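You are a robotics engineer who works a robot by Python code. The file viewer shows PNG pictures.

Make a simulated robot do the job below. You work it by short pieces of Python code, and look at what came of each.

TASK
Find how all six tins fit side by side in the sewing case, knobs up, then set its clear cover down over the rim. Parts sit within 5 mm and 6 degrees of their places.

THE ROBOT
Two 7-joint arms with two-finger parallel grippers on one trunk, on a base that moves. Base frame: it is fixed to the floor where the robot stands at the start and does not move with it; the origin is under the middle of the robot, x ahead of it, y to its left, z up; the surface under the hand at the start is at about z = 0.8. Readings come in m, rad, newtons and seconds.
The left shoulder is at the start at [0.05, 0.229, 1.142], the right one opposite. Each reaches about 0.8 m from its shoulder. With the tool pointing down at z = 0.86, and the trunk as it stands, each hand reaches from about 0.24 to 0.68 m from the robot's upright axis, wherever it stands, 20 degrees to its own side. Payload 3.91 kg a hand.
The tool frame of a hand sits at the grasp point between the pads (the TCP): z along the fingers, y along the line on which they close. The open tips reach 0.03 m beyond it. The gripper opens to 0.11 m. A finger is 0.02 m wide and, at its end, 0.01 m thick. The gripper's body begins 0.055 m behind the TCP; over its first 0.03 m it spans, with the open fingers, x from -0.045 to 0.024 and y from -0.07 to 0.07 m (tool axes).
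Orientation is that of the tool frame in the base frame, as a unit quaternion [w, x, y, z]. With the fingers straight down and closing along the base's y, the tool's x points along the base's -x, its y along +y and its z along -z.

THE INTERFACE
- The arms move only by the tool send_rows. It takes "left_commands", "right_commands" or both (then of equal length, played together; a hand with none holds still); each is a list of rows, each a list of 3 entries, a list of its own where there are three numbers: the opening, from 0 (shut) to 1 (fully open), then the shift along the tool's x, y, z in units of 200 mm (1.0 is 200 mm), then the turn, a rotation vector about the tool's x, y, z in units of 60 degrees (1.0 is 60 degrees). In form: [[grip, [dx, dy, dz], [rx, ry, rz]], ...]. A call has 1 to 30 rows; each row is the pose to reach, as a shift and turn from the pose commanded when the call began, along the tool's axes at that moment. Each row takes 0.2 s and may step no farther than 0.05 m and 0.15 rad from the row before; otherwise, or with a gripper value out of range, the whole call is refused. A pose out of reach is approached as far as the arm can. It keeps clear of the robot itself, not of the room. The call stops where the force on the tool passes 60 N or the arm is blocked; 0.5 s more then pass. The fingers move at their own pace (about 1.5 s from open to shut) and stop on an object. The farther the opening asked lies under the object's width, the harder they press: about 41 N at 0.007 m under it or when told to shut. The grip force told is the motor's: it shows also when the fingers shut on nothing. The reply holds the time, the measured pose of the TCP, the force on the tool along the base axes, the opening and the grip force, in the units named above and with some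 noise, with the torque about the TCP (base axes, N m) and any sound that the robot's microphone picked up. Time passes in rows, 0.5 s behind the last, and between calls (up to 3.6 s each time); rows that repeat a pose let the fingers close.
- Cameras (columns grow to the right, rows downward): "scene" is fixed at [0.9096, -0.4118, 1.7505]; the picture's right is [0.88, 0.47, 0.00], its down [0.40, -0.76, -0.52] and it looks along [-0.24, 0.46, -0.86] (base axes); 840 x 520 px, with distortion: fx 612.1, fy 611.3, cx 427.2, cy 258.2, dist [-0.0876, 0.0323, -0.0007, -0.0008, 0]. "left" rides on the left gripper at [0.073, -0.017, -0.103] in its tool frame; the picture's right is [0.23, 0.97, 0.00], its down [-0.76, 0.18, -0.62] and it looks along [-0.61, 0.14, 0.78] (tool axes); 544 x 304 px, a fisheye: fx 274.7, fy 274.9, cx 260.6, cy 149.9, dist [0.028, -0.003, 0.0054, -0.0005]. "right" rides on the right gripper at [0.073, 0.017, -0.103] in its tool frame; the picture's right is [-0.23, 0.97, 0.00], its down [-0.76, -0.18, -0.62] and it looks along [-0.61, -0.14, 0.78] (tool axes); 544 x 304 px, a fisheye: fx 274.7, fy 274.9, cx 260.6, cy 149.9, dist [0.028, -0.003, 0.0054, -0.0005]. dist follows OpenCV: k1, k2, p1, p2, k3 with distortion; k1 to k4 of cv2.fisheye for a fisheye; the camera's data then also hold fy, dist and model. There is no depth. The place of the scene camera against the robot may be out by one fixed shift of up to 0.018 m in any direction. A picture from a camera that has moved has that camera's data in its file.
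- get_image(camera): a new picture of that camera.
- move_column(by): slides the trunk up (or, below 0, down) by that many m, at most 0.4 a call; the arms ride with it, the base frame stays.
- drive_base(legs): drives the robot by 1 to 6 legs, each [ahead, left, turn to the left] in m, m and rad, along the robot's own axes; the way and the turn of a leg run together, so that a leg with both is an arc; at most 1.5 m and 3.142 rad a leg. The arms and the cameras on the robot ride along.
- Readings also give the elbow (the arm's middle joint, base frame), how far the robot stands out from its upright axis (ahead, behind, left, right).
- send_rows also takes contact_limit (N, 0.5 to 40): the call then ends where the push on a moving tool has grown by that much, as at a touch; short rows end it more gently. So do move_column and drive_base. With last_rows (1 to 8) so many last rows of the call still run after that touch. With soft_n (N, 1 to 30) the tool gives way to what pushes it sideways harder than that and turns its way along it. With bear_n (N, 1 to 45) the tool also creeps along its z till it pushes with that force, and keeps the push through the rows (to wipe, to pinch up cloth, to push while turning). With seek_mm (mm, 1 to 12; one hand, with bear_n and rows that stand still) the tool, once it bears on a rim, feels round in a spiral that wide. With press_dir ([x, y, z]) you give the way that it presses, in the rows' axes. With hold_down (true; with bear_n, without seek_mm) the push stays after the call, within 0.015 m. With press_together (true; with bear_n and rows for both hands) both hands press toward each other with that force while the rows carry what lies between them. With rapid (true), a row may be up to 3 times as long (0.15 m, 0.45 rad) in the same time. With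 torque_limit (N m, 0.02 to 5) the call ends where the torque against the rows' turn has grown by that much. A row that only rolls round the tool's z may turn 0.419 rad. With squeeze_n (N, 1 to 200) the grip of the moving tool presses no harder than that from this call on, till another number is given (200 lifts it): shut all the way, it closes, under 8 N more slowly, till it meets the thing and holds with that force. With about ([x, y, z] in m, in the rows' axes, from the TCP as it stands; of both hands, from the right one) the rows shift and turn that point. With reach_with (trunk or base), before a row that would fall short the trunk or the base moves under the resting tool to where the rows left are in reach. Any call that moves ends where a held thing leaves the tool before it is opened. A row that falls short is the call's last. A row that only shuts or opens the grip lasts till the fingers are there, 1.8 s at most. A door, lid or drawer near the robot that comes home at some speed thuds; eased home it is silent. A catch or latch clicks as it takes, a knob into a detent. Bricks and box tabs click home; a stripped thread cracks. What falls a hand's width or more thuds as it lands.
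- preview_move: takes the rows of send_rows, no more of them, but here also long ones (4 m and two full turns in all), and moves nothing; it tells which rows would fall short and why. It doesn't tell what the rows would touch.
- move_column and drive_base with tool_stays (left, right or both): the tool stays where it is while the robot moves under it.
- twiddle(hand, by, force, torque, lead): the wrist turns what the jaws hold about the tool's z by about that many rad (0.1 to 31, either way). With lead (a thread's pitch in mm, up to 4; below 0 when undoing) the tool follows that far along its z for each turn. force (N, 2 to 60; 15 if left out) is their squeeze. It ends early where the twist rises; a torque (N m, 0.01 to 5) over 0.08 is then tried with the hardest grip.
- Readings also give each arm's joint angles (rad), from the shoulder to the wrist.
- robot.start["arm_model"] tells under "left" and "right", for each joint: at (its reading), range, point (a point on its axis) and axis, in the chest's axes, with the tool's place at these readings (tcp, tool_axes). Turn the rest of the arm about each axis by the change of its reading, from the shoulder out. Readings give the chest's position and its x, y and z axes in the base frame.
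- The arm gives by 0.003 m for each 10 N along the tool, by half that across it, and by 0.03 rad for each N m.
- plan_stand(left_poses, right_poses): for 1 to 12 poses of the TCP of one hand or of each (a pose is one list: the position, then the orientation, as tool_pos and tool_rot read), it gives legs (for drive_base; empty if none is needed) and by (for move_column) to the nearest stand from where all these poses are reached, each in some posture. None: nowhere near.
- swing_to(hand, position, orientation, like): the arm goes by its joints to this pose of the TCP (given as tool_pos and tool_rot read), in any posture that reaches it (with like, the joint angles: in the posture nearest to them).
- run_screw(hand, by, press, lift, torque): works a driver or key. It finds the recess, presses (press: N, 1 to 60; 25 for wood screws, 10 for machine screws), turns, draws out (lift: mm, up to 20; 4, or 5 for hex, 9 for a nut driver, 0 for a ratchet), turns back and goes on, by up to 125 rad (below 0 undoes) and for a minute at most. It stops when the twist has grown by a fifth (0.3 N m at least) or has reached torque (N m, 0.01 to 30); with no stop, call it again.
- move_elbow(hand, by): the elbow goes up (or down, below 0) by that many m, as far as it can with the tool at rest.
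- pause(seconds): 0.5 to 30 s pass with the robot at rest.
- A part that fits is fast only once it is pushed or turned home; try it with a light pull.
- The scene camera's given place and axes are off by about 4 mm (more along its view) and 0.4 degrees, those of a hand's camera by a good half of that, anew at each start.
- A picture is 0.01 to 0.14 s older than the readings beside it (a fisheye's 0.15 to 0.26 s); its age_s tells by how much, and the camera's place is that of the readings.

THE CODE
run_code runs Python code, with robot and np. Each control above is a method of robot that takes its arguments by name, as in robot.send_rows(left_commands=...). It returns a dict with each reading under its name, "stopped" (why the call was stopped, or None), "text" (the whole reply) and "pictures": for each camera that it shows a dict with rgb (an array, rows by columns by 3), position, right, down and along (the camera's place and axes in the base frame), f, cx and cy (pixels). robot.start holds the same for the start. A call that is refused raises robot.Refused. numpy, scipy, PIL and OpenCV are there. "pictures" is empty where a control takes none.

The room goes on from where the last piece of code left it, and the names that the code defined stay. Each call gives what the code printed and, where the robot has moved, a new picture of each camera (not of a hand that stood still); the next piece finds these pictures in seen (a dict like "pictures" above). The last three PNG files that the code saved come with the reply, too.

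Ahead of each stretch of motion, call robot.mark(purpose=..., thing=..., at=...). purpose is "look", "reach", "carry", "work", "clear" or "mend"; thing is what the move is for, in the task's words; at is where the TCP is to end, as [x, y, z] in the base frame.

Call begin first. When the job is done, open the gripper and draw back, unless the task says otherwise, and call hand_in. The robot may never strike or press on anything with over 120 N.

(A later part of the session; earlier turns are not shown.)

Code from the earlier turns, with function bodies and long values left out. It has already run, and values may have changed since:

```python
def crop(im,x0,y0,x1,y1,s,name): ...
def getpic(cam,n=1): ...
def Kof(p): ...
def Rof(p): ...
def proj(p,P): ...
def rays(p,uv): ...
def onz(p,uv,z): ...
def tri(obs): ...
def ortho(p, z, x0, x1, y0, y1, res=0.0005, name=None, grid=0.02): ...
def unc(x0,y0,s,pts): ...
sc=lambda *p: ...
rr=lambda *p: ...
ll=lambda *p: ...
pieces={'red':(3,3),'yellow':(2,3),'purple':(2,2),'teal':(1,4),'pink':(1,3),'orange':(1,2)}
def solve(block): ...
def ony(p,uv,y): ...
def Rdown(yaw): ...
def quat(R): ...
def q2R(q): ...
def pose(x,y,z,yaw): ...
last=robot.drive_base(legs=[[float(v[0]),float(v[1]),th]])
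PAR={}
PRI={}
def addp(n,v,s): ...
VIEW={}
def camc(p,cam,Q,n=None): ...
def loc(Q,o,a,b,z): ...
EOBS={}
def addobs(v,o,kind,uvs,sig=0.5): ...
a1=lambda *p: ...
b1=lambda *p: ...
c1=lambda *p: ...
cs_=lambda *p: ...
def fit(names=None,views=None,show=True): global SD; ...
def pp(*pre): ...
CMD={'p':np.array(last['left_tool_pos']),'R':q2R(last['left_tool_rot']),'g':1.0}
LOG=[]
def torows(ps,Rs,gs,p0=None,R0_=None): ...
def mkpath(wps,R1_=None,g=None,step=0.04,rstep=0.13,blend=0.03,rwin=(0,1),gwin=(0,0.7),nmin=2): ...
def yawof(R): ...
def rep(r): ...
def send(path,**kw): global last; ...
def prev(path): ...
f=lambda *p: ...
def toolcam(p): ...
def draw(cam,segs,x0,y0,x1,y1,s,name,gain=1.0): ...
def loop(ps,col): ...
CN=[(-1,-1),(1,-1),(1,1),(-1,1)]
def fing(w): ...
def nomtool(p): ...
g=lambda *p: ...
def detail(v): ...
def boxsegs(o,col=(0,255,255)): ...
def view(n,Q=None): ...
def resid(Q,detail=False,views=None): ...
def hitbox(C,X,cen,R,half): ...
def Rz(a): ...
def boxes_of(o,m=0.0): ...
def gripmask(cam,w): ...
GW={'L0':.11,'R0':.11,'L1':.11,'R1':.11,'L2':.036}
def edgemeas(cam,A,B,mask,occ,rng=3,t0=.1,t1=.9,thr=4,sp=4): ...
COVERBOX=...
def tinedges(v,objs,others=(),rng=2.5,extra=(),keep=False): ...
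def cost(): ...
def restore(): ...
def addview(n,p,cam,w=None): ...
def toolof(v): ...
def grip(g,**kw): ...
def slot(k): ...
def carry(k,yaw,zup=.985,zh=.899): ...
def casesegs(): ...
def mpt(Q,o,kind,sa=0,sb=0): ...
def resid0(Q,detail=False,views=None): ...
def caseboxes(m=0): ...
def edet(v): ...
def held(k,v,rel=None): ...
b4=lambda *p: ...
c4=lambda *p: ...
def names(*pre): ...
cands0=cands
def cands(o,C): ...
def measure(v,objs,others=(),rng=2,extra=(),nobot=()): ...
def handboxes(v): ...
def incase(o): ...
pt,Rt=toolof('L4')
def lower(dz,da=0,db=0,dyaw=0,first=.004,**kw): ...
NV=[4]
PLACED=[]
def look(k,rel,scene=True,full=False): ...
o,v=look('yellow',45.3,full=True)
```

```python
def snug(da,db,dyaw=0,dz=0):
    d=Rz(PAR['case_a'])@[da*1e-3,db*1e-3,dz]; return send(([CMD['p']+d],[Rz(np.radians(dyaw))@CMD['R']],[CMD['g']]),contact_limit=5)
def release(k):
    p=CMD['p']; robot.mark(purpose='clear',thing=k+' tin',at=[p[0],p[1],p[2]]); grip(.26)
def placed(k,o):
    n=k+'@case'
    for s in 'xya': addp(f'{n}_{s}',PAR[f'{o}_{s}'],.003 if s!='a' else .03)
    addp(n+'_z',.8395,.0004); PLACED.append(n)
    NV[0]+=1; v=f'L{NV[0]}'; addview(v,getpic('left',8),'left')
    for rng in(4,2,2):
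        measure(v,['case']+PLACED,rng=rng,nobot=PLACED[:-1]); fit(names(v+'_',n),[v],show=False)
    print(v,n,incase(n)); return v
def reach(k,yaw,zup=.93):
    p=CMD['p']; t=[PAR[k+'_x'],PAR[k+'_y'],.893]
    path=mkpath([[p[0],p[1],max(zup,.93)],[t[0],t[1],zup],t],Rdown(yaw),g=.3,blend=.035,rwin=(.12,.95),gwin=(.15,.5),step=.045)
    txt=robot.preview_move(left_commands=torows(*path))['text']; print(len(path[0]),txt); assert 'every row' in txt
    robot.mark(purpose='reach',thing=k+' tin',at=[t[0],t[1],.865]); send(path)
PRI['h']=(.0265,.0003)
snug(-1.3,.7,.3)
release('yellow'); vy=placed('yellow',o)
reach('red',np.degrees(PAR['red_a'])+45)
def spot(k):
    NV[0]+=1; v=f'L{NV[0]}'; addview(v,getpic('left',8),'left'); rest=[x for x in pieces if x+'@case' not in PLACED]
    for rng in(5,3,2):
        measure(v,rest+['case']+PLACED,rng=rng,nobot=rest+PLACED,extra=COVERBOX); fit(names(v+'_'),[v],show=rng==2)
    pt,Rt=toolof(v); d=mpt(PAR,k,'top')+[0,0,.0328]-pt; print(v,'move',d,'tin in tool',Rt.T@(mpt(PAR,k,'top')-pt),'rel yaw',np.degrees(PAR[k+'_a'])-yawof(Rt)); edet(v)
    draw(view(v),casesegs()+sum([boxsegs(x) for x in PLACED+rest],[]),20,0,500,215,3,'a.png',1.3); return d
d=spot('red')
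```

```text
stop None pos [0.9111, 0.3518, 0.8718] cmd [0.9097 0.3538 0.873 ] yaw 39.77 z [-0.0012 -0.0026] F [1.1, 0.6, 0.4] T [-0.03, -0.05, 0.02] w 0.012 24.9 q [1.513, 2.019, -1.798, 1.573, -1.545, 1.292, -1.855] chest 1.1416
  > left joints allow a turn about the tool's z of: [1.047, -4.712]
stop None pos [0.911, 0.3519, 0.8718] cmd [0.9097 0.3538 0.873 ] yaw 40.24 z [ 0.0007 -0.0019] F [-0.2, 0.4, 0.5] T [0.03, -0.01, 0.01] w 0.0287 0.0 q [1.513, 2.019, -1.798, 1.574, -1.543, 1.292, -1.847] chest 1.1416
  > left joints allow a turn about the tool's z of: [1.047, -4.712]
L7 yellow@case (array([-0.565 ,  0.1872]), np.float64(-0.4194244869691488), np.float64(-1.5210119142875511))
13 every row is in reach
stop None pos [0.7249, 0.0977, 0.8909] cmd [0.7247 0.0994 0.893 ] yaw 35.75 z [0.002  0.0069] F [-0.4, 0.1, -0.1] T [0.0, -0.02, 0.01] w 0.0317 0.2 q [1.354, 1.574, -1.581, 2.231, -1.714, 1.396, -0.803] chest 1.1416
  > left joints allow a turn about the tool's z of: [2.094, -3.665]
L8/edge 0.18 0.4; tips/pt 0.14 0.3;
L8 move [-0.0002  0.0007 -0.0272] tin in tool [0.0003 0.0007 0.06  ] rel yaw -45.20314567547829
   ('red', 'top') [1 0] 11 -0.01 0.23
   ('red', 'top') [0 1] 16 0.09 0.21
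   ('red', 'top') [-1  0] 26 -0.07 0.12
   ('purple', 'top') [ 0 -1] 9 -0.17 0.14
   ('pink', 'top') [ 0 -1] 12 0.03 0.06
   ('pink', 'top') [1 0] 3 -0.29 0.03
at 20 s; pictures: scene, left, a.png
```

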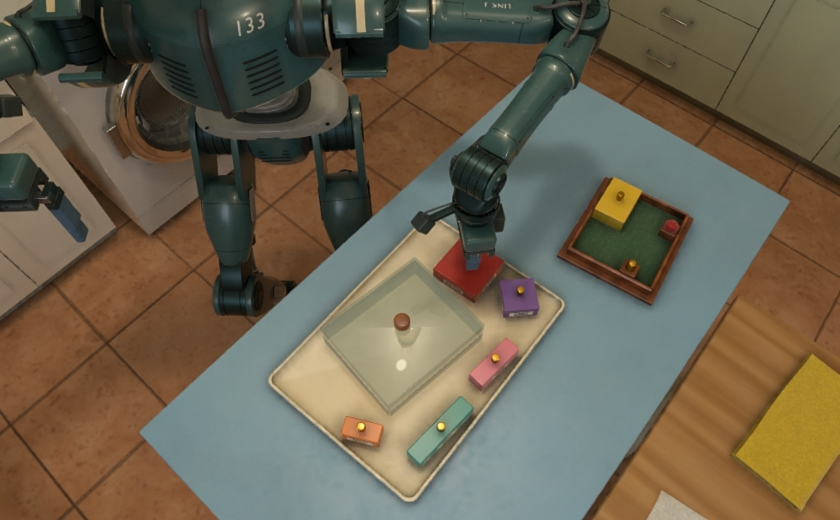

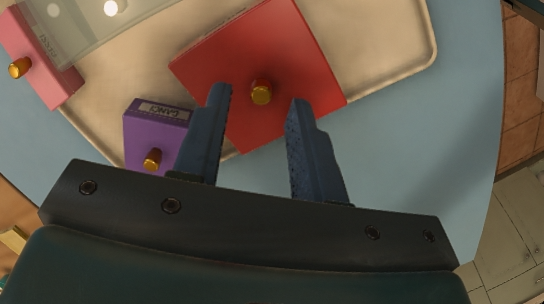

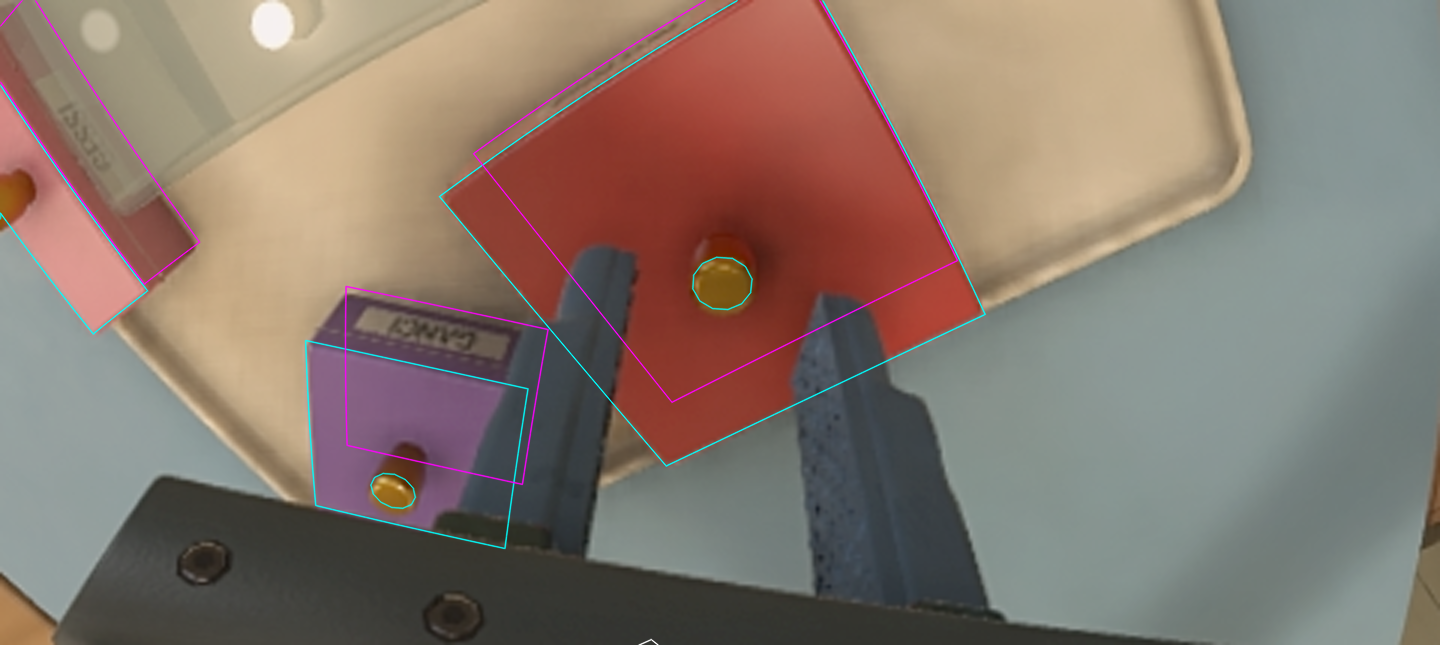

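```python
PRI['h']=(.026,.0002); PRI['kh']=(.016,.0005)
import time; t_=time.time(); fit(show=False); print(time.time()-t_); pp('cell','gap','z','h','kh','cgap','wall','ledge','bgap','rt','rc','case'); print(incase('yellow@case'))
def take(k,d):
    assert np.abs(d[:2]).max()<.005 and -.034<d[2]<-.022
    tgt=CMD['p']+d; robot.mark(purpose='reach',thing=k+' tin',at=tgt.tolist())
    send(mkpath([tgt],step=.015)); assert not last['stopped'] and abs(last['left_ft_force'][2])<4
    grip(0); assert .009<last['left_grip_width']<.014
def carry(k,yaw,zup=.945,zh=.904):
    t=loc(PAR,'case',*slot(k),zh); p=CMD['p']
    path=mkpath([[p[0],p[1],zup],[t[0],t[1],min(zup,.955)],t],Rdown(yaw),blend=.05,rwin=(.05/(np.linalg.norm(t-p)+.12),.93),step=.045)
    txt=robot.preview_move(left_commands=torows(*path))['text']; print(len(path[0]),txt); assert 'every row' in txt
    robot.mark(purpose='carry',thing=k+' tin',at=[t[0],t[1],.872])
    send(path)
take('red',d)
carry('red',yawof(CMD['R'])+np.degrees(PAR['case_a']-PAR['red_a']))
o,v=look('red',-45.2)
```

```text
1.7788615226745605
cell 30.0(0.1); gap 1.6(0.2); zt 831.8(0.6); h 26.2(0.2); kh 15.9(0.3); case_x 951.0(0.6); case_y 304.0(0.6); case_a -4.86(0.11); cgap -0.2(0.3); wall 5.3(0.3); ledge 11.8(0.3); zr 829.6(0.5); zb 810.1(0.6); zf 813.3(0.5); bgap 0.8(0.2); zk 831.0(0.9); z0 802.1(0.6); rt -0.1(0.3); rc 0.8(0.2)
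(array([-0.6004,  0.0807]), np.float64(-0.4055690166978252), np.float64(-0.14066154450753654))
stop None pos [0.7244, 0.099, 0.8638] cmd [0.7245 0.1001 0.8658] yaw 35.75 z [0.0045 0.0056] F [0.3, -0.7, 0.0] T [0.01, -0.02, -0.01] w 0.0317 0.1 q [1.295, 1.555, -1.621, 2.21, -1.775, 1.318, -0.791] chest 1.1416
  > left joints allow a turn about the tool's z of: [2.094, -3.665]
stop None pos [0.7243, 0.0991, 0.8636] cmd [0.7245 0.1001 0.8658] yaw 35.75 z [0.0045 0.0056] F [-0.3, 0.6, -0.2] T [-0.01, -0.03, 0.0] w 0.0119 26.9 q [1.295, 1.555, -1.621, 2.21, -1.775, 1.318, -0.791] chest 1.1416
  > left joints allow a turn about the tool's z of: [2.094, -3.665]
12 every row is in reach
stop None pos [0.9175, 0.2609, 0.9009] cmd [0.9173 0.2617 0.904 ] yaw 40.13 z [-0.0026  0.0012] F [0.6, -0.1, -1.5] T [0.02, 0.01, 0.0] w 0.0118 27.8 q [1.463, 1.845, -1.653, 1.609, -1.548, 1.386, -1.635] chest 1.1419
  > left joints allow a turn about the tool's z of: [1.222, -4.538]
L9/edge 0.29 0.8; P9/edge 0.41 1.4; tips/pt 0.14 0.3;
L9 in case (array([ 1.3443, -0.2393]), np.float64(0.603722485056835), np.float64(34.49179008074077)) in tool [ 0.0005 -0.0001  0.0305] tool z [-0.0044  0.0106]
   ('case', 'floor') [1 0] 16 0.03 0.20
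   ('case', 'in') [ 0 -1] 17 0.07 0.17
   ('case', 'out') [1 0] 14 -0.13 0.17
   ('case', 'base') [-1  0] 24 -0.28 0.27
   ('case', 'baseb') [ 0 -1] 15 -0.01 0.11
   ('red@L9', 'top') [1 0] 12 0.14 0.20
   ('red@L9', 'top') [0 1] 11 -0.00 0.26
   ('red@L9', 'top') [-1  0] 24 0.21 0.35
   ('red@L9', 'bot') [ 0 -1] 24 -0.09 0.34
   ('yellow@case', 'top') [1 0] 10 -0.08 0.09
   ('yellow@case', 'top') [0 1] 13 0.12 0.12
at 25 s; pictures: scene, left, a.png
```

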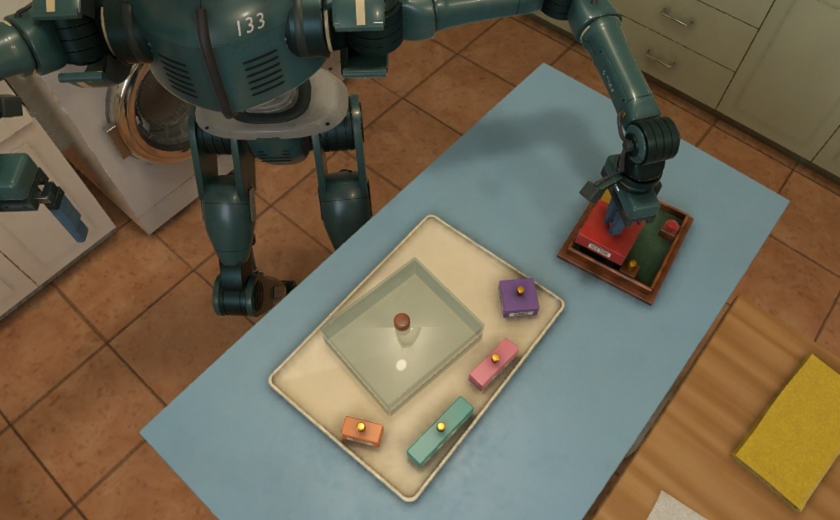

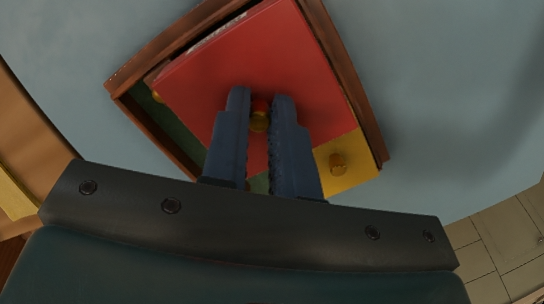

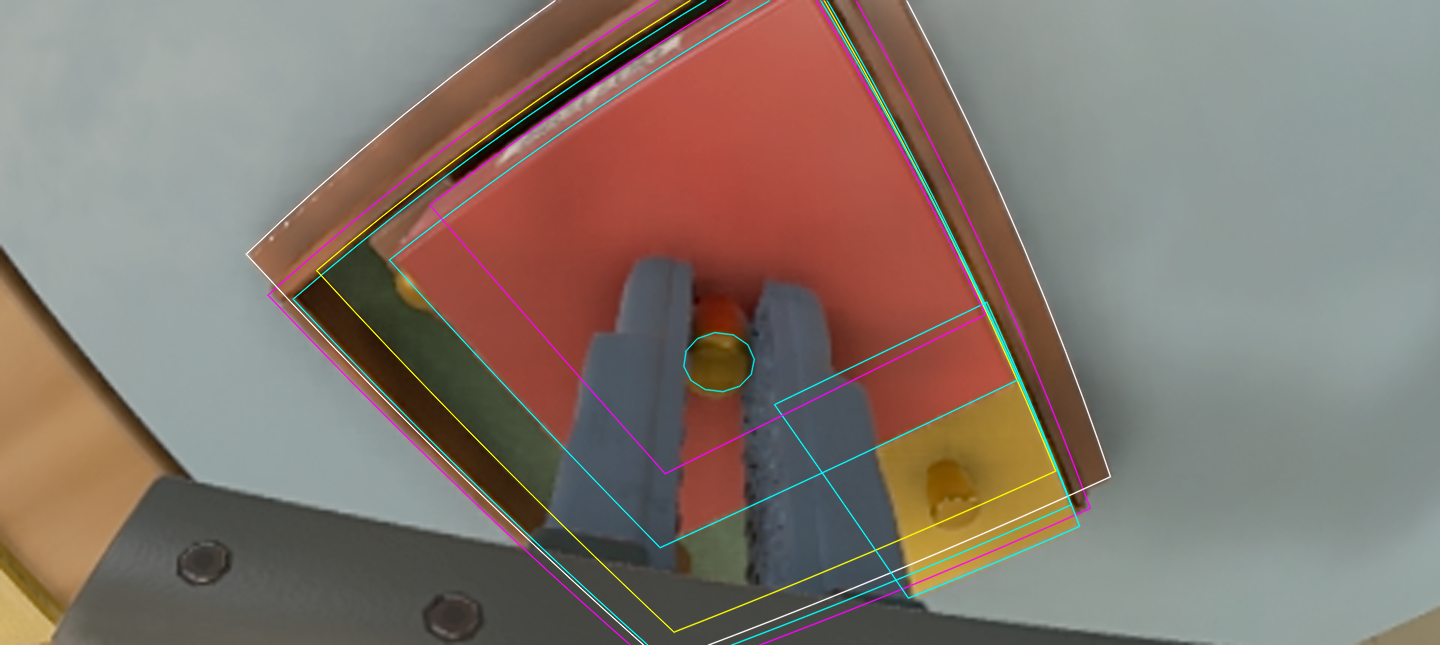

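```python
mpt1=mpt
def mpt(Q,o,kind,sa=0,sb=0):
    p=mpt1(Q,o,kind,sa,sb)
    if o+'_u' in Q:
        d=p-(Q[o+'_x'],Q[o+'_y'],Q[o+'_z']); u,w=Q[o+'_u'],Q[o+'_w']
        p=p+(w*d[2],-u*d[2],u*d[1]-w*d[0])
    return p
held0=held
def held(k,v,rel):
    o=held0(k,v,rel); addp(o+'_u',0,.006); addp(o+'_w',0,.006); return o
for x in('yellow@L4','yellow@L5',o): addp(x+'_u',0,.006); addp(x+'_w',0,.006)
def incase(o):
    d=Rz(-PAR['case_a'])@(mpt(PAR,o,'bot')-[PAR['case_x'],PAR['case_y'],0]); a=(np.degrees(PAR[o+'_a']-PAR['case_a'])+45)%90-45
    return np.r_[(d[:2]-slot(o.split('@')[0]))*1e3,a,(d[2]-PAR['zf'])*1e3].round(2)
fit(); print(incase(o),incase('yellow@case')); pp('cell','gap','z','h','kh','cgap','wall','ledge','bgap','rt','rc','case',o,v); edet(v); edet('P9')
draw(view('P9'),casesegs()+boxsegs(o),540,140,710,320,6,'b.png',1.3)
```

```text
P0/pt 0.66 1.8; P0/edge 0.19 0.6; L0/pt 0.51 0.9; L0/edge 0.19 0.4; R0/pt 0.47 1.4; R0/edge 0.52 2.1; L1/pt 0.67 1.7; L1/edge 0.26 1.2; R1/pt 0.55 1.2; R1/edge 0.19 0.7; L2/pt 0.74 1.7; L2/edge 0.22 0.4; L4/pt 1.03 2.9; L4/edge 0.21 0.8; P4/edge 0.21 0.7; L5/edge 0.16 0.5; P5/edge 0.17 0.6; L6/edge 0.17 0.7; P6/edge 0.16 0.5; L7/edge 0.19 0.8; L8/edge 0.12 0.3; L9/edge 0.28 0.8; P9/edge 0.37 1.2; tips/pt 0.19 0.3;
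[ 1.4  -0.04  0.59 34.13] [-0.59 -0.04 -0.31 -0.29]
cell 30.0(0.1); gap 1.6(0.2); zt 831.8(0.6); h 26.3(0.2); kh 16.0(0.3); case_x 950.6(0.6); case_y 304.0(0.6); case_a -4.85(0.10); cgap -0.3(0.3); wall 5.0(0.3); ledge 12.1(0.3); zr 829.8(0.5); zb 810.0(0.6); zf 813.2(0.5); bgap 0.8(0.2); zk 830.9(0.9); z0 802.1(0.5); rt -0.1(0.3); rc 0.8(0.2); L9_t0 -1.0(0.6); L9_r0 3.3(2.8); L9_t1 1.5(0.6); L9_r1 -3.9(2.3); L9_t2 -1.4(0.5); L9_r2 -3.1(2.0); red@L9_x 918.3(0.5); red@L9_y 261.4(0.5); red@L9_z 873.6(0.4); red@L9_a -4.25(0.19); red@L9_u 3.0(4.7); red@L9_w -1.9(4.1)
   ('case', 'floor') [1 0] 16 0.00 0.19
   ('case', 'in') [ 0 -1] 17 0.09 0.17
   ('case', 'out') [1 0] 14 -0.10 0.16
   ('case', 'base') [-1  0] 24 -0.21 0.26
   ('case', 'baseb') [ 0 -1] 15 -0.03 0.11
   ('red@L9', 'top') [1 0] 12 0.16 0.18
   ('red@L9', 'top') [0 1] 11 -0.04 0.28
   ('red@L9', 'top') [-1  0] 24 0.21 0.35
   ('red@L9', 'bot') [ 0 -1] 24 -0.11 0.34
   ('yellow@case', 'top') [1 0] 10 -0.06 0.09
   ('yellow@case', 'top') [0 1] 13 0.07 0.09
   ('case', 'in') [ 0 -1] 16 -0.75 0.19
   ('case', 'base') [1 0] 22 0.07 0.08
   ('case', 'base') [-1  0] 11 -0.04 0.13
   ('case', 'baseb') [ 0 -1] 23 0.09 0.08
   ('case', 'pin_b') [ 0 -1] 2 -0.15 0.15
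   ('case', 'floor') [1 0] 13 -0.08 0.18
   ('red@L9', 'top') [1 0] 4 0.28 0.13
   ('red@L9', 'top') [-1  0] 5 -0.03 0.17
   ('red@L9', 'bot') [ 0 -1] 4 0.68 0.30
at 25 s; pictures: b.png
```

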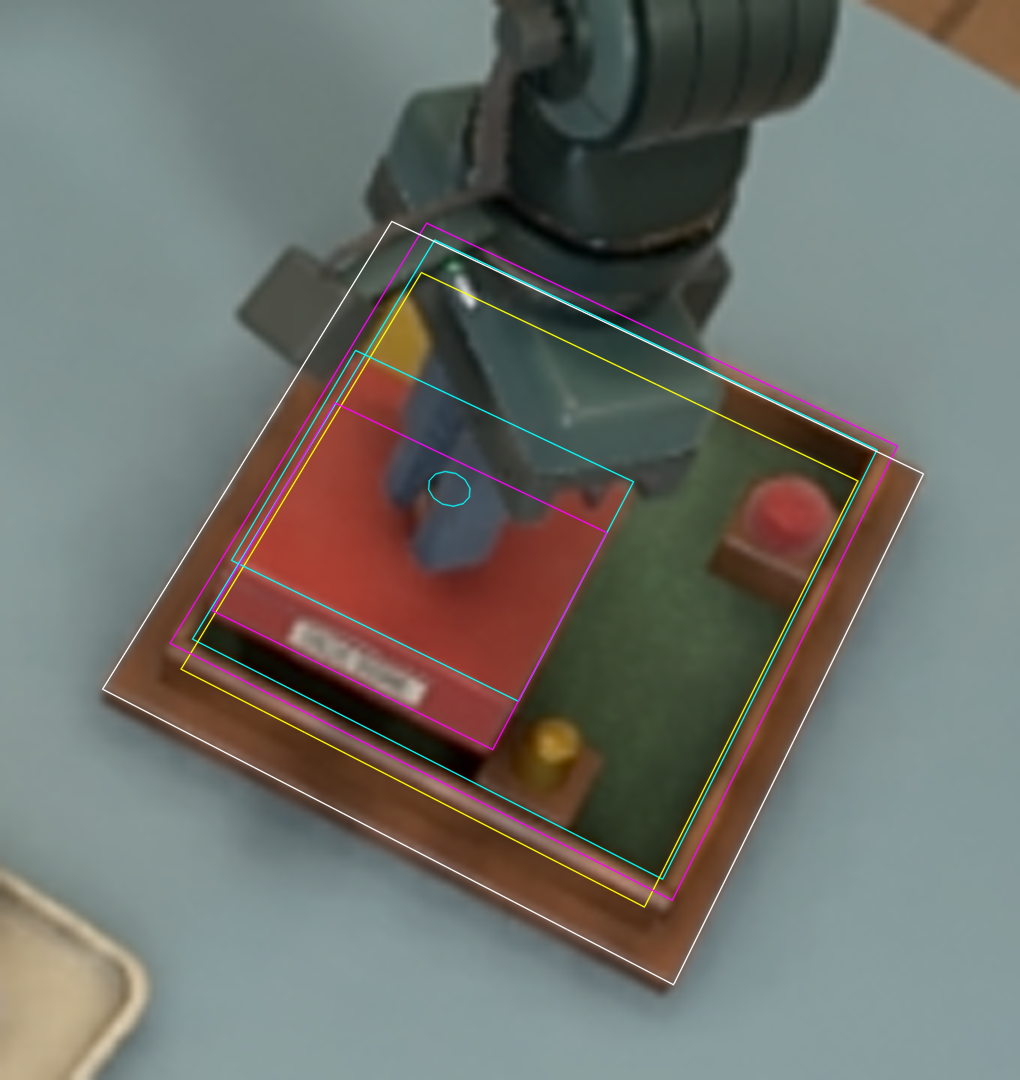

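```python
lower(.007,-1.4,0,-.55,contact_limit=4)
o,v=look('red',-45.2,full=True)
```

```text
stop None pos [0.9161, 0.2604, 0.8948] cmd [0.9159 0.2618 0.897 ] yaw 39.62 z [-0.0019 -0.0007] F [0.1, -0.8, -1.0] T [-0.01, -0.02, 0.01] w 0.0118 27.6 q [1.454, 1.843, -1.667, 1.614, -1.548, 1.363, -1.639] chest 1.1419
  > left joints allow a turn about the tool's z of: [1.222, -4.538]
L10 in case [-0.11  0.2  -0.44 24.5 ] in tool [ 0.0004 -0.0002  0.0308] tool z [-0.0017  0.0034]
   ('case', 'floor') [1 0] 15 0.00 0.15
   ('case', 'in') [ 0 -1] 7 0.03 0.17
   ('case', 'out') [1 0] 12 -0.04 0.14
   ('case', 'base') [-1  0] 24 -0.06 0.13
   ('case', 'baseb') [ 0 -1] 16 0.03 0.10
   ('red@L10', 'top') [1 0] 13 0.15 0.17
   ('red@L10', 'top') [0 1] 11 -0.10 0.17
   ('red@L10', 'top') [-1  0] 29 0.11 0.22
   ('red@L10', 'bot') [ 0 -1] 24 -0.11 0.19
   ('yellow@case', 'top') [1 0] 8 -0.00 0.12
   ('yellow@case', 'top') [0 1] 13 0.05 0.05
at 26 s; pictures: scene, left, a.png
```

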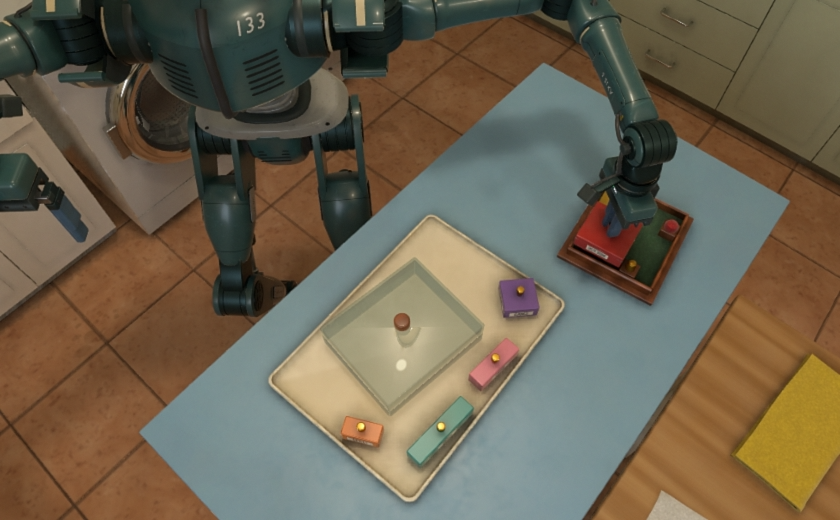

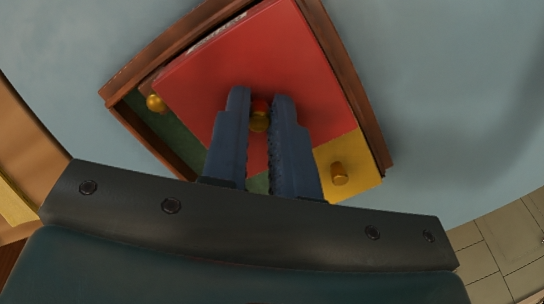

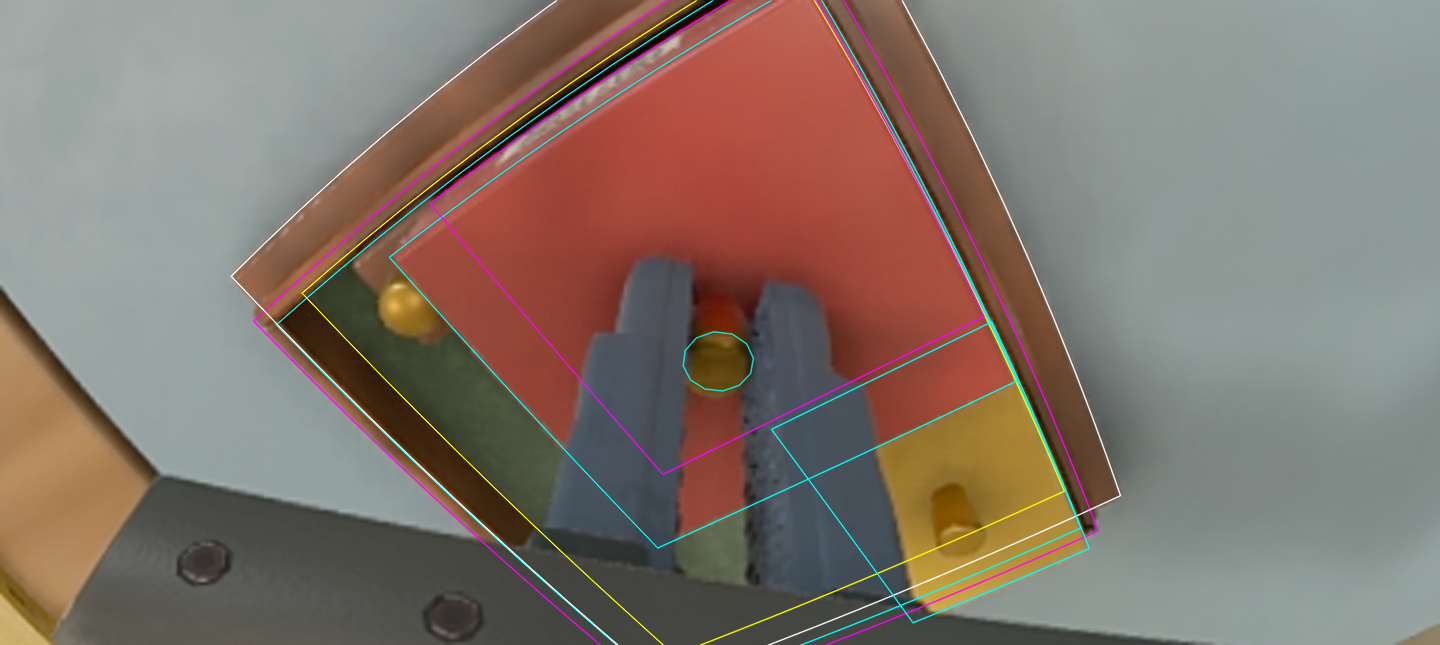

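```python
def send(path,**kw):
    global last
    off=np.array(last['left_tool_pos'])-CMD['p']
    last=robot.send_rows(left_commands=torows(*path),**kw)
    if last['stopped']:
        P=np.vstack([CMD['p'],path[0]]); m=np.array(last['left_tool_pos'])-off
        tt=np.linspace(0,len(P)-1,400); PP=np.stack([np.interp(tt,np.arange(len(P)),P[:,i]) for i in range(3)],1); j=np.argmin(np.linalg.norm(PP-m,axis=1))
        CMD.update(p=PP[j],R=path[1][max(0,int(np.ceil(tt[j]))-1)],g=path[2][-1])
    else: CMD.update(p=np.array(path[0][-1]),R=path[1][-1],g=path[2][-1])
    LOG.append((dict(CMD),{k:v for k,v in last.items() if k!='pictures'})); rep(last); return last
lower(.029,0,0,.15,contact_limit=4)
o,v=look('red',-45.2,full=True)
```

```text
stop stopped in row 6 (left hand): the force on the tool changed by as much as was asked; the commanded pose now lies on the row's line, as far along as the tool got pos [0.916, 0.2621, 0.8711] cmd [0.9159 0.2618 0.8733] yaw 39.62 z [ 0.0007 -0.0019] F [-0.4, 0.3, 0.6] T [0.0, -0.01, 0.03] w 0.0118 27.4 q [1.431, 1.824, -1.728, 1.597, -1.543, 1.278, -1.639] chest 1.1417
  > left joints allow a turn about the tool's z of: [1.222, -4.538]
  > stopped in row 6 (left hand): the force on the tool changed by as much as was asked; the commanded pose now lies on the row's line, as far along as the tool got
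L11 in case [-0.93  0.49 -0.3   0.25] in tool [ 0.0004 -0.0002  0.0299] tool z [-0.0009 -0.0026]
   ('case', 'floor') [1 0] 7 -0.05 0.09
   ('case', 'in') [ 0 -1] 2 0.51 0.34
   ('case', 'out') [1 0] 6 0.08 0.13
   ('case', 'base') [-1  0] 25 -0.10 0.13
   ('case', 'baseb') [ 0 -1] 18 -0.16 0.10
   ('red@L11', 'top') [1 0] 15 0.02 0.18
   ('red@L11', 'top') [0 1] 11 -0.03 0.35
   ('red@L11', 'top') [-1  0] 29 0.09 0.17
   ('yellow@case', 'top') [0 1] 18 0.03 0.17
at 28 s; pictures: scene, left, a.png
```

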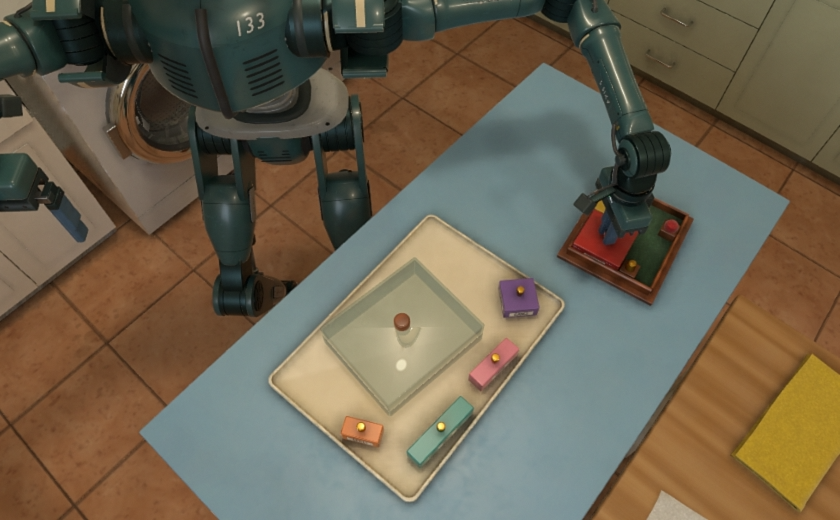

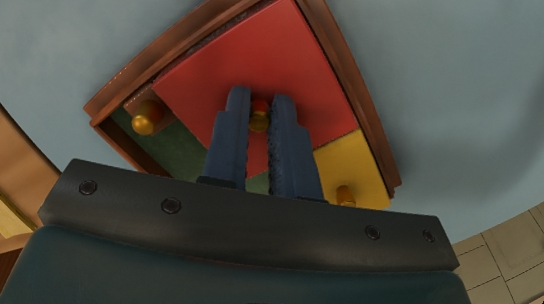

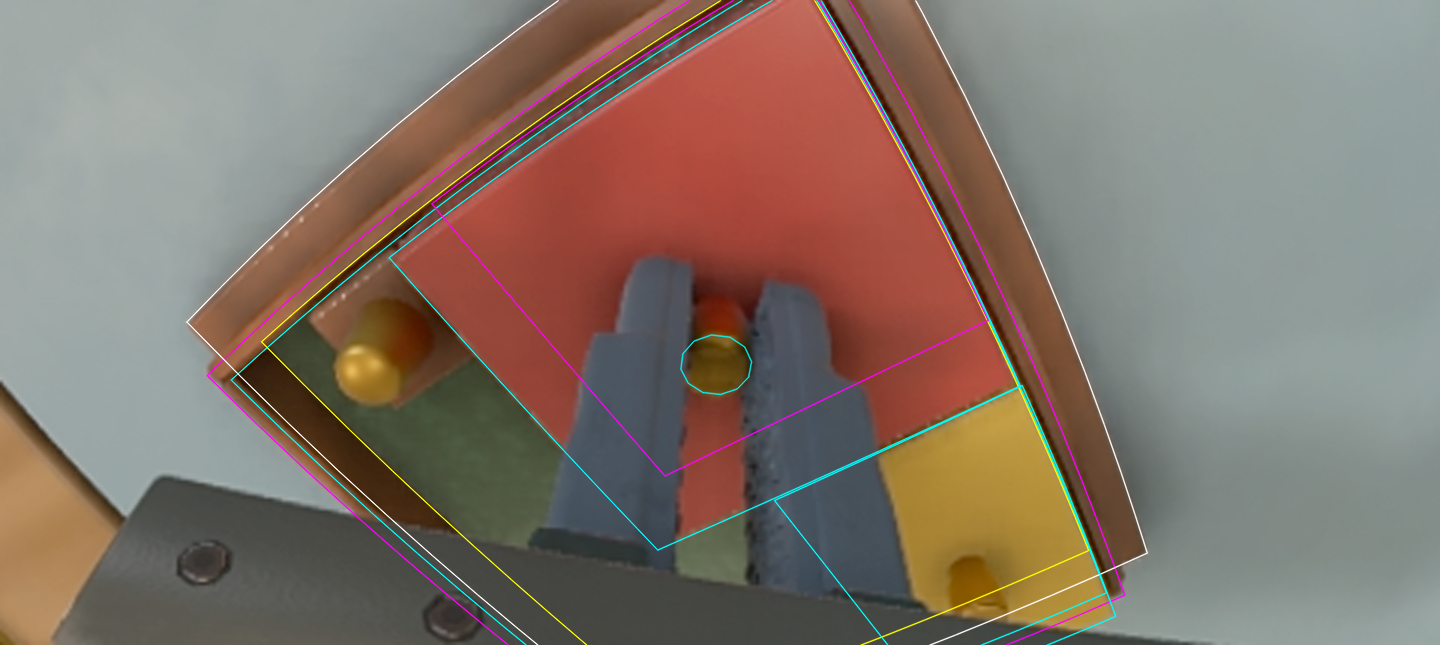

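```python
EOBS[v]=[e for e in EOBS[v] if not(e['a'][0]==o and e['a'][3]==1 and e['b'][3]==1)]
fit(show=False); print(incase(o))
def placed(k,o):
    n=k+'@case'
    for s in 'xya': addp(f'{n}_{s}',PAR[f'{o}_{s}'],.0007 if s!='a' else .007)
    addp(n+'_z',.8395,.0004); PLACED.append(n)
release('red'); placed('red',o)
reach('teal',np.degrees(PAR['teal_a'])-45)
d=spot('teal')
Pn=getpic('scene',8); crop(Pn['rgb'],540,160,710,320,6,'b.png')
```

```text
[-0.61  0.09 -0.08 -0.13]
stop None pos [0.9159, 0.2621, 0.871] cmd [0.9159 0.2618 0.8733] yaw 39.62 z [ 0.0007 -0.0019] F [0.6, 0.1, 1.3] T [0.02, -0.02, -0.01] w 0.0287 0.0 q [1.431, 1.824, -1.73, 1.597, -1.543, 1.278, -1.639] chest 1.1417
  > left joints allow a turn about the tool's z of: [1.222, -4.538]
18 every row is in reach
stop None pos [0.814, -0.1774, 0.8886] cmd [ 0.8139 -0.1767  0.893 ] yaw 28.96 z [-0.001   0.0039] F [-0.1, 0.7, 0.0] T [0.01, 0.02, 0.01] w 0.0319 0.0 q [1.445, 0.639, -1.546, 0.995, -1.63, 1.477, -1.23] chest 1.1419
  > left joints allow a turn about the tool's z of: [1.745, -4.189]
L12/edge 0.17 0.5; tips/pt 0.17 0.3;
L12 move [-0.0018 -0.0005 -0.026 ] tin in tool [0.0022 0.0004 0.0587] rel yaw 44.90532078836885
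   ('teal', 'top') [ 0 -1] 20 -0.02 0.17
at 32 s; pictures: scene, left, a.png, b.png
```

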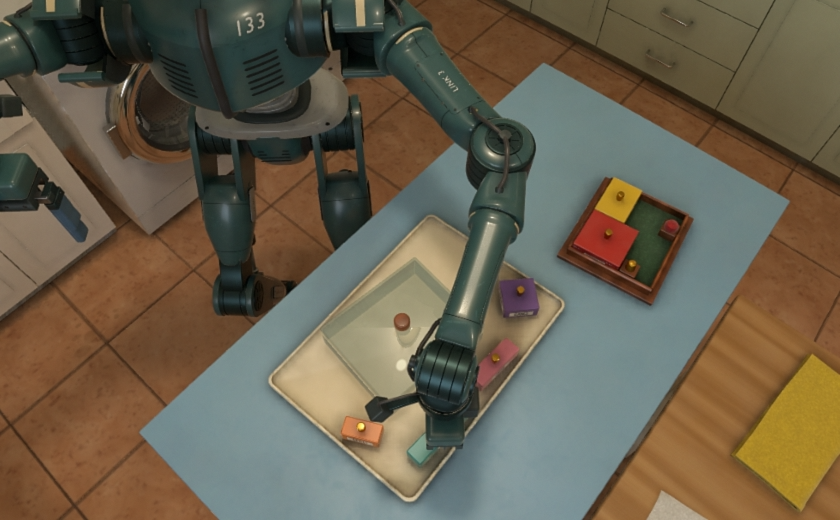

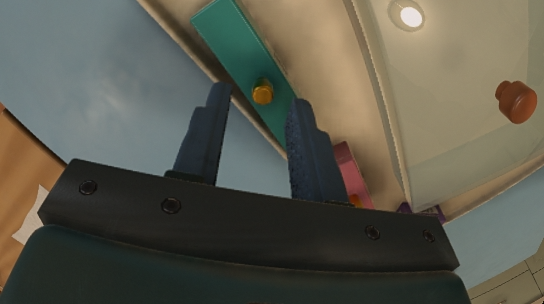

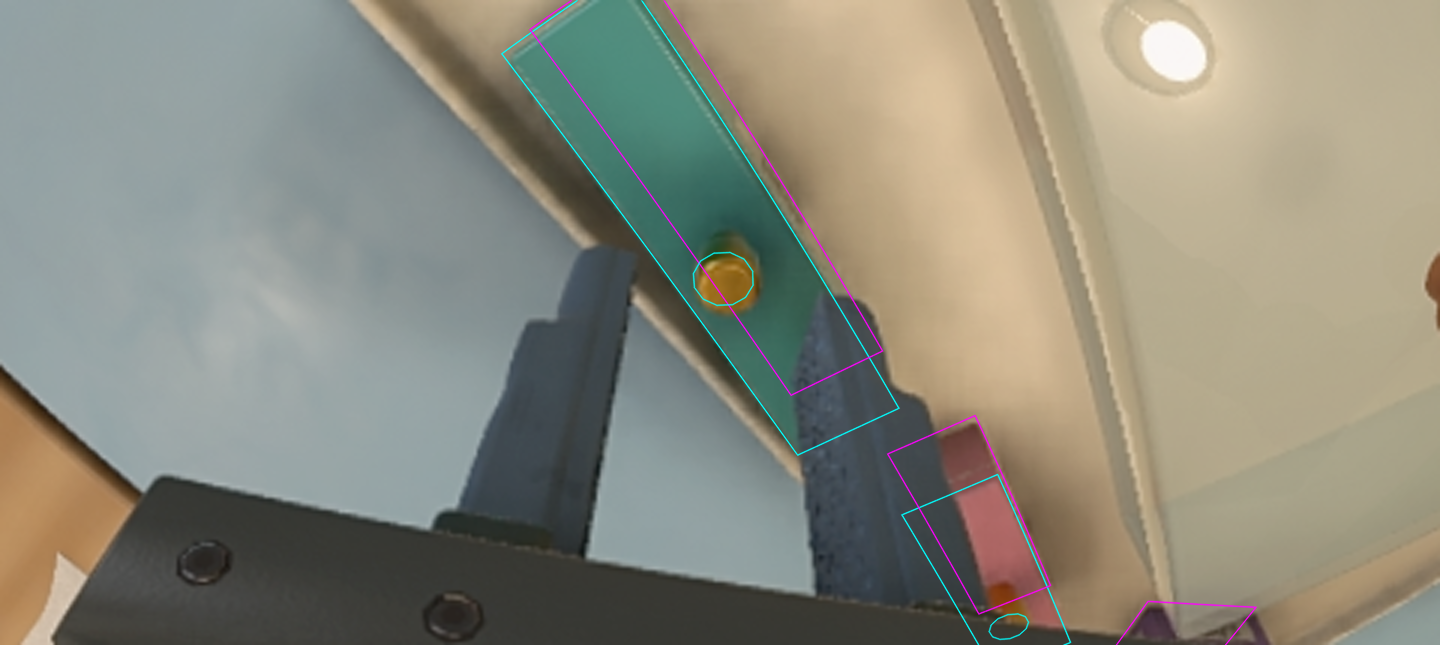

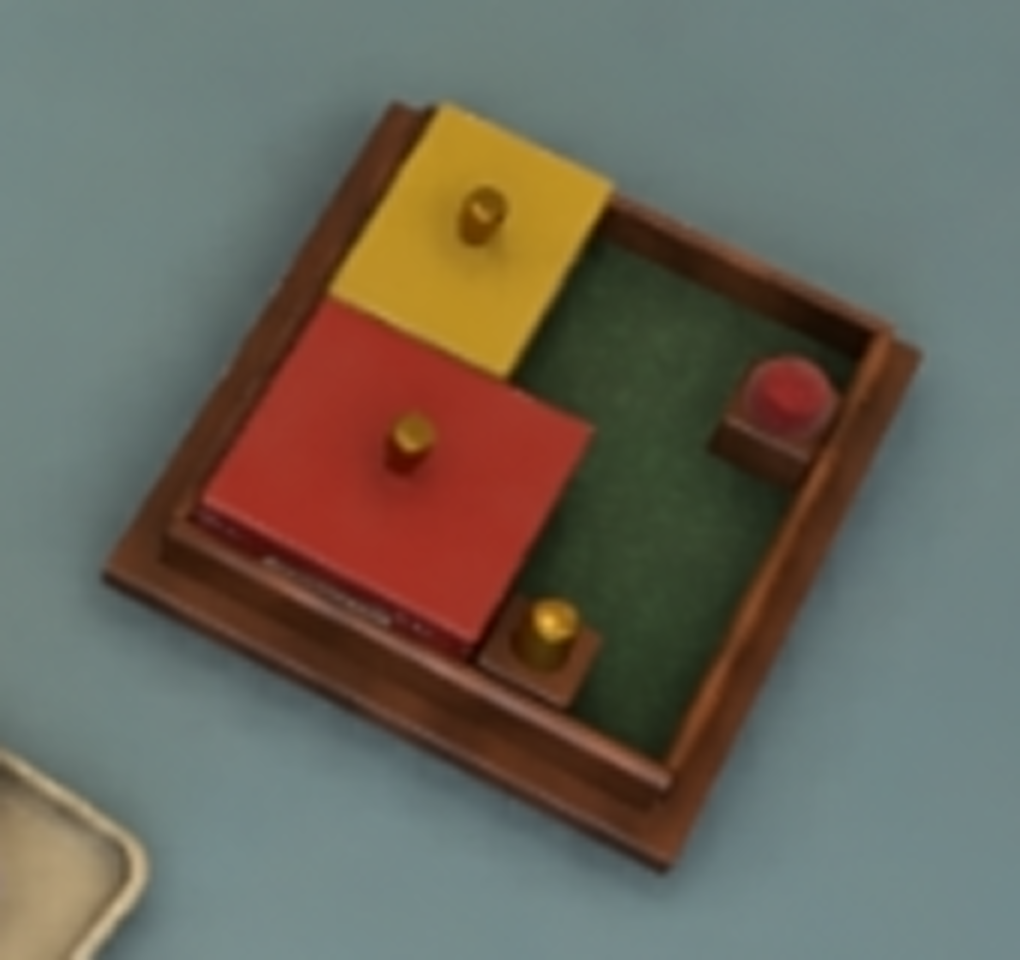

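```python
fa=lambda *p: unc(20,0,3,p)
def respot(k,knob,tops=()):
    v=f'L{NV[0]}'; addobs(v,k,'knob',fa(knob),.6)
    if tops: addobs(v,k,'top',fa(*tops),1.2)
    fit(names(v+'_'),[v]); pt,Rt=toolof(v); d=mpt(PAR,k,'top')+[0,0,.0328]-pt; print(d,Rt.T@(mpt(PAR,k,'top')-pt)); return d
d=respot('teal',(727,286),[(504,59),(800,458)])
CMD['p']=np.array(last['left_tool_pos'])
take('teal',d)
carry('teal',yawof(CMD['R'])+np.degrees(PAR['case_a']-PAR['teal_a'])+90,zup=.95,zh=.906)
o,v=look('teal',45,full=True)
```

```text
L12/pt 0.33 0.5; L12/edge 0.18 0.5; tips/pt 0.17 0.3;
[-0.0016  0.0008 -0.0255] [0.0014 0.0015 0.0583]
stop None pos [0.8124, -0.1771, 0.8628] cmd [ 0.8124 -0.1766  0.8631] yaw 28.96 z [-0.001   0.0039] F [-1.0, -0.1, -0.7] T [0.0, -0.01, 0.01] w 0.0319 0.0 q [1.401, 0.628, -1.553, 0.979, -1.641, 1.429, -1.234] chest 1.1419
  > left joints allow a turn about the tool's z of: [1.745, -4.189]
stop None pos [0.8127, -0.1775, 0.8627] cmd [ 0.8124 -0.1766  0.8631] yaw 28.96 z [-0.001   0.0039] F [0.3, -0.6, 0.2] T [-0.01, -0.01, 0.02] w 0.0117 24.6 q [1.401, 0.625, -1.553, 0.974, -1.641, 1.431, -1.237] chest 1.1419
  > left joints allow a turn about the tool's z of: [1.745, -4.189]
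20 every row is in reach
stop None pos [1.0076, 0.2683, 0.9084] cmd [1.0079 0.2688 0.906 ] yaw 40.35 z [-0.0026  0.0012] F [0.2, -0.7, -1.0] T [0.01, -0.01, -0.03] w 0.0117 24.4 q [1.384, 1.613, -1.552, 1.105, -1.489, 1.426, -1.906] chest 1.1419
  > left joints allow a turn about the tool's z of: [1.047, -4.887]
L13 in case [-0.02  0.33  0.03 37.1 ] in tool [ 0.0001 -0.0007  0.0324] tool z [0.0023 0.0088]
   ('case', 'floor') [0 1] 14 -0.07 0.22
   ('case', 'out') [0 1] 14 0.06 0.08
   ('case', 'base') [1 0] 2 -0.13 0.03
   ('teal@L13', 'top') [ 0 -1] 15 0.03 0.08
   ('teal@L13', 'bot') [0 1] 19 -0.09 0.18
   ('teal@L13', 'bot') [-1  0] 5 -0.03 0.01
   ('yellow@case', 'top') [1 0] 13 -0.13 0.06
   ('yellow@case', 'top') [0 1] 20 -0.07 0.15
   ('red@case', 'top') [0 1] 17 0.06 0.13
   ('red@case', 'top') [-1  0] 5 0.19 0.05
at 39 s; pictures: scene, left, a.png
```

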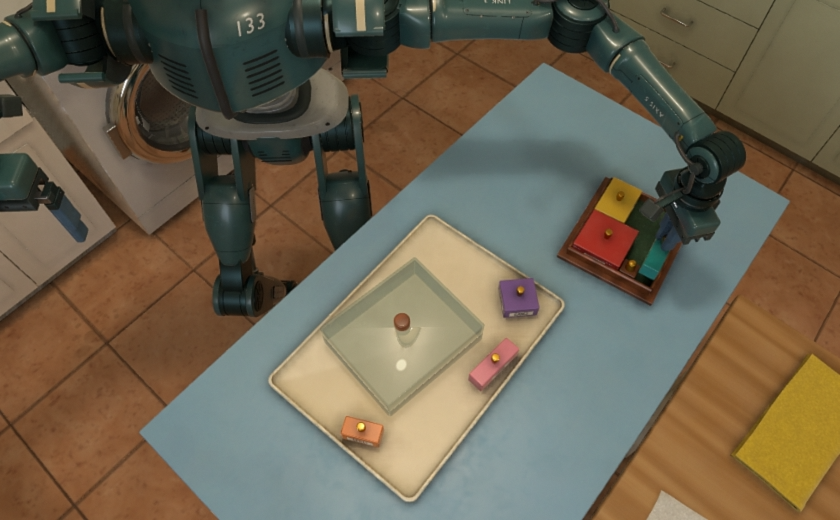

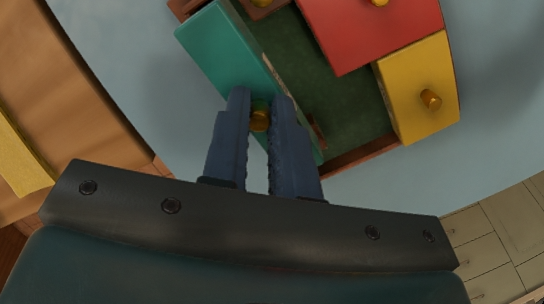

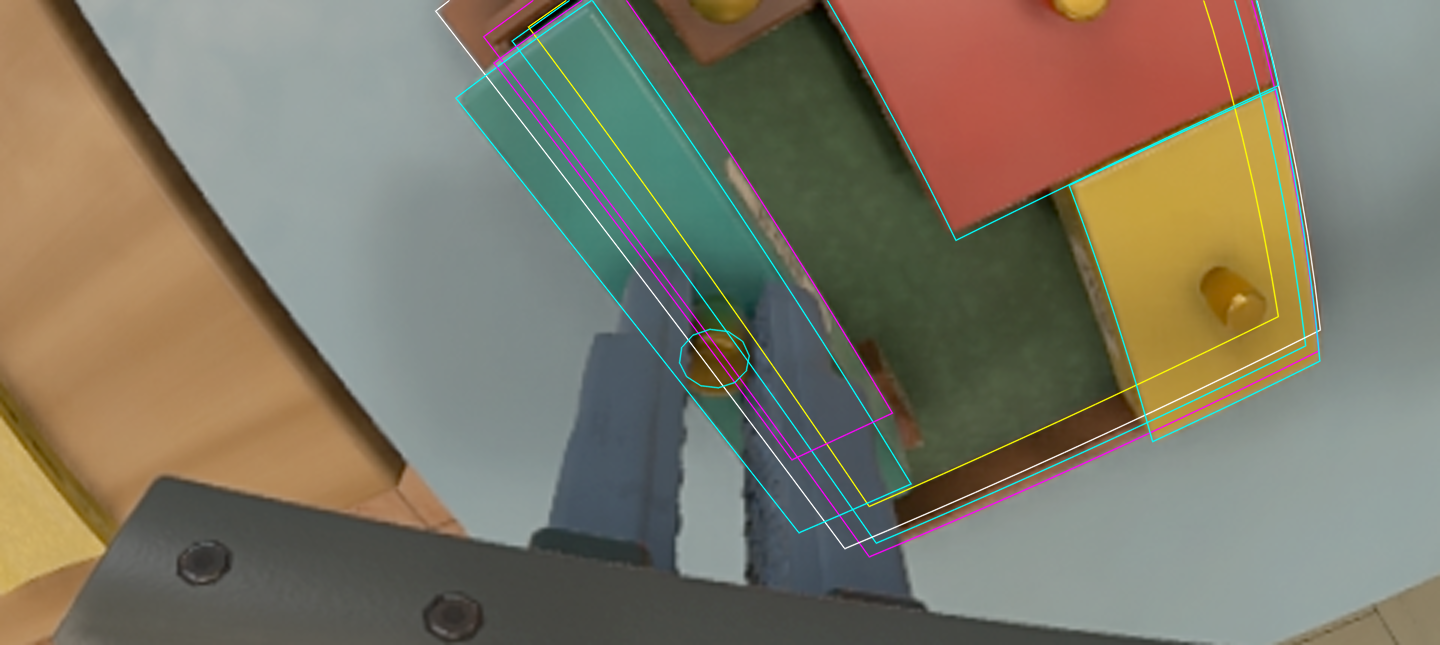

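```python
draw(view(v),[],160,0,340,185,6,'a.png',1.8)
draw(view('P13'),casesegs()+boxsegs(o),550,160,720,320,6,'b.png',1.3)
```

```text
at 39 s; pictures: a.png, b.png
```

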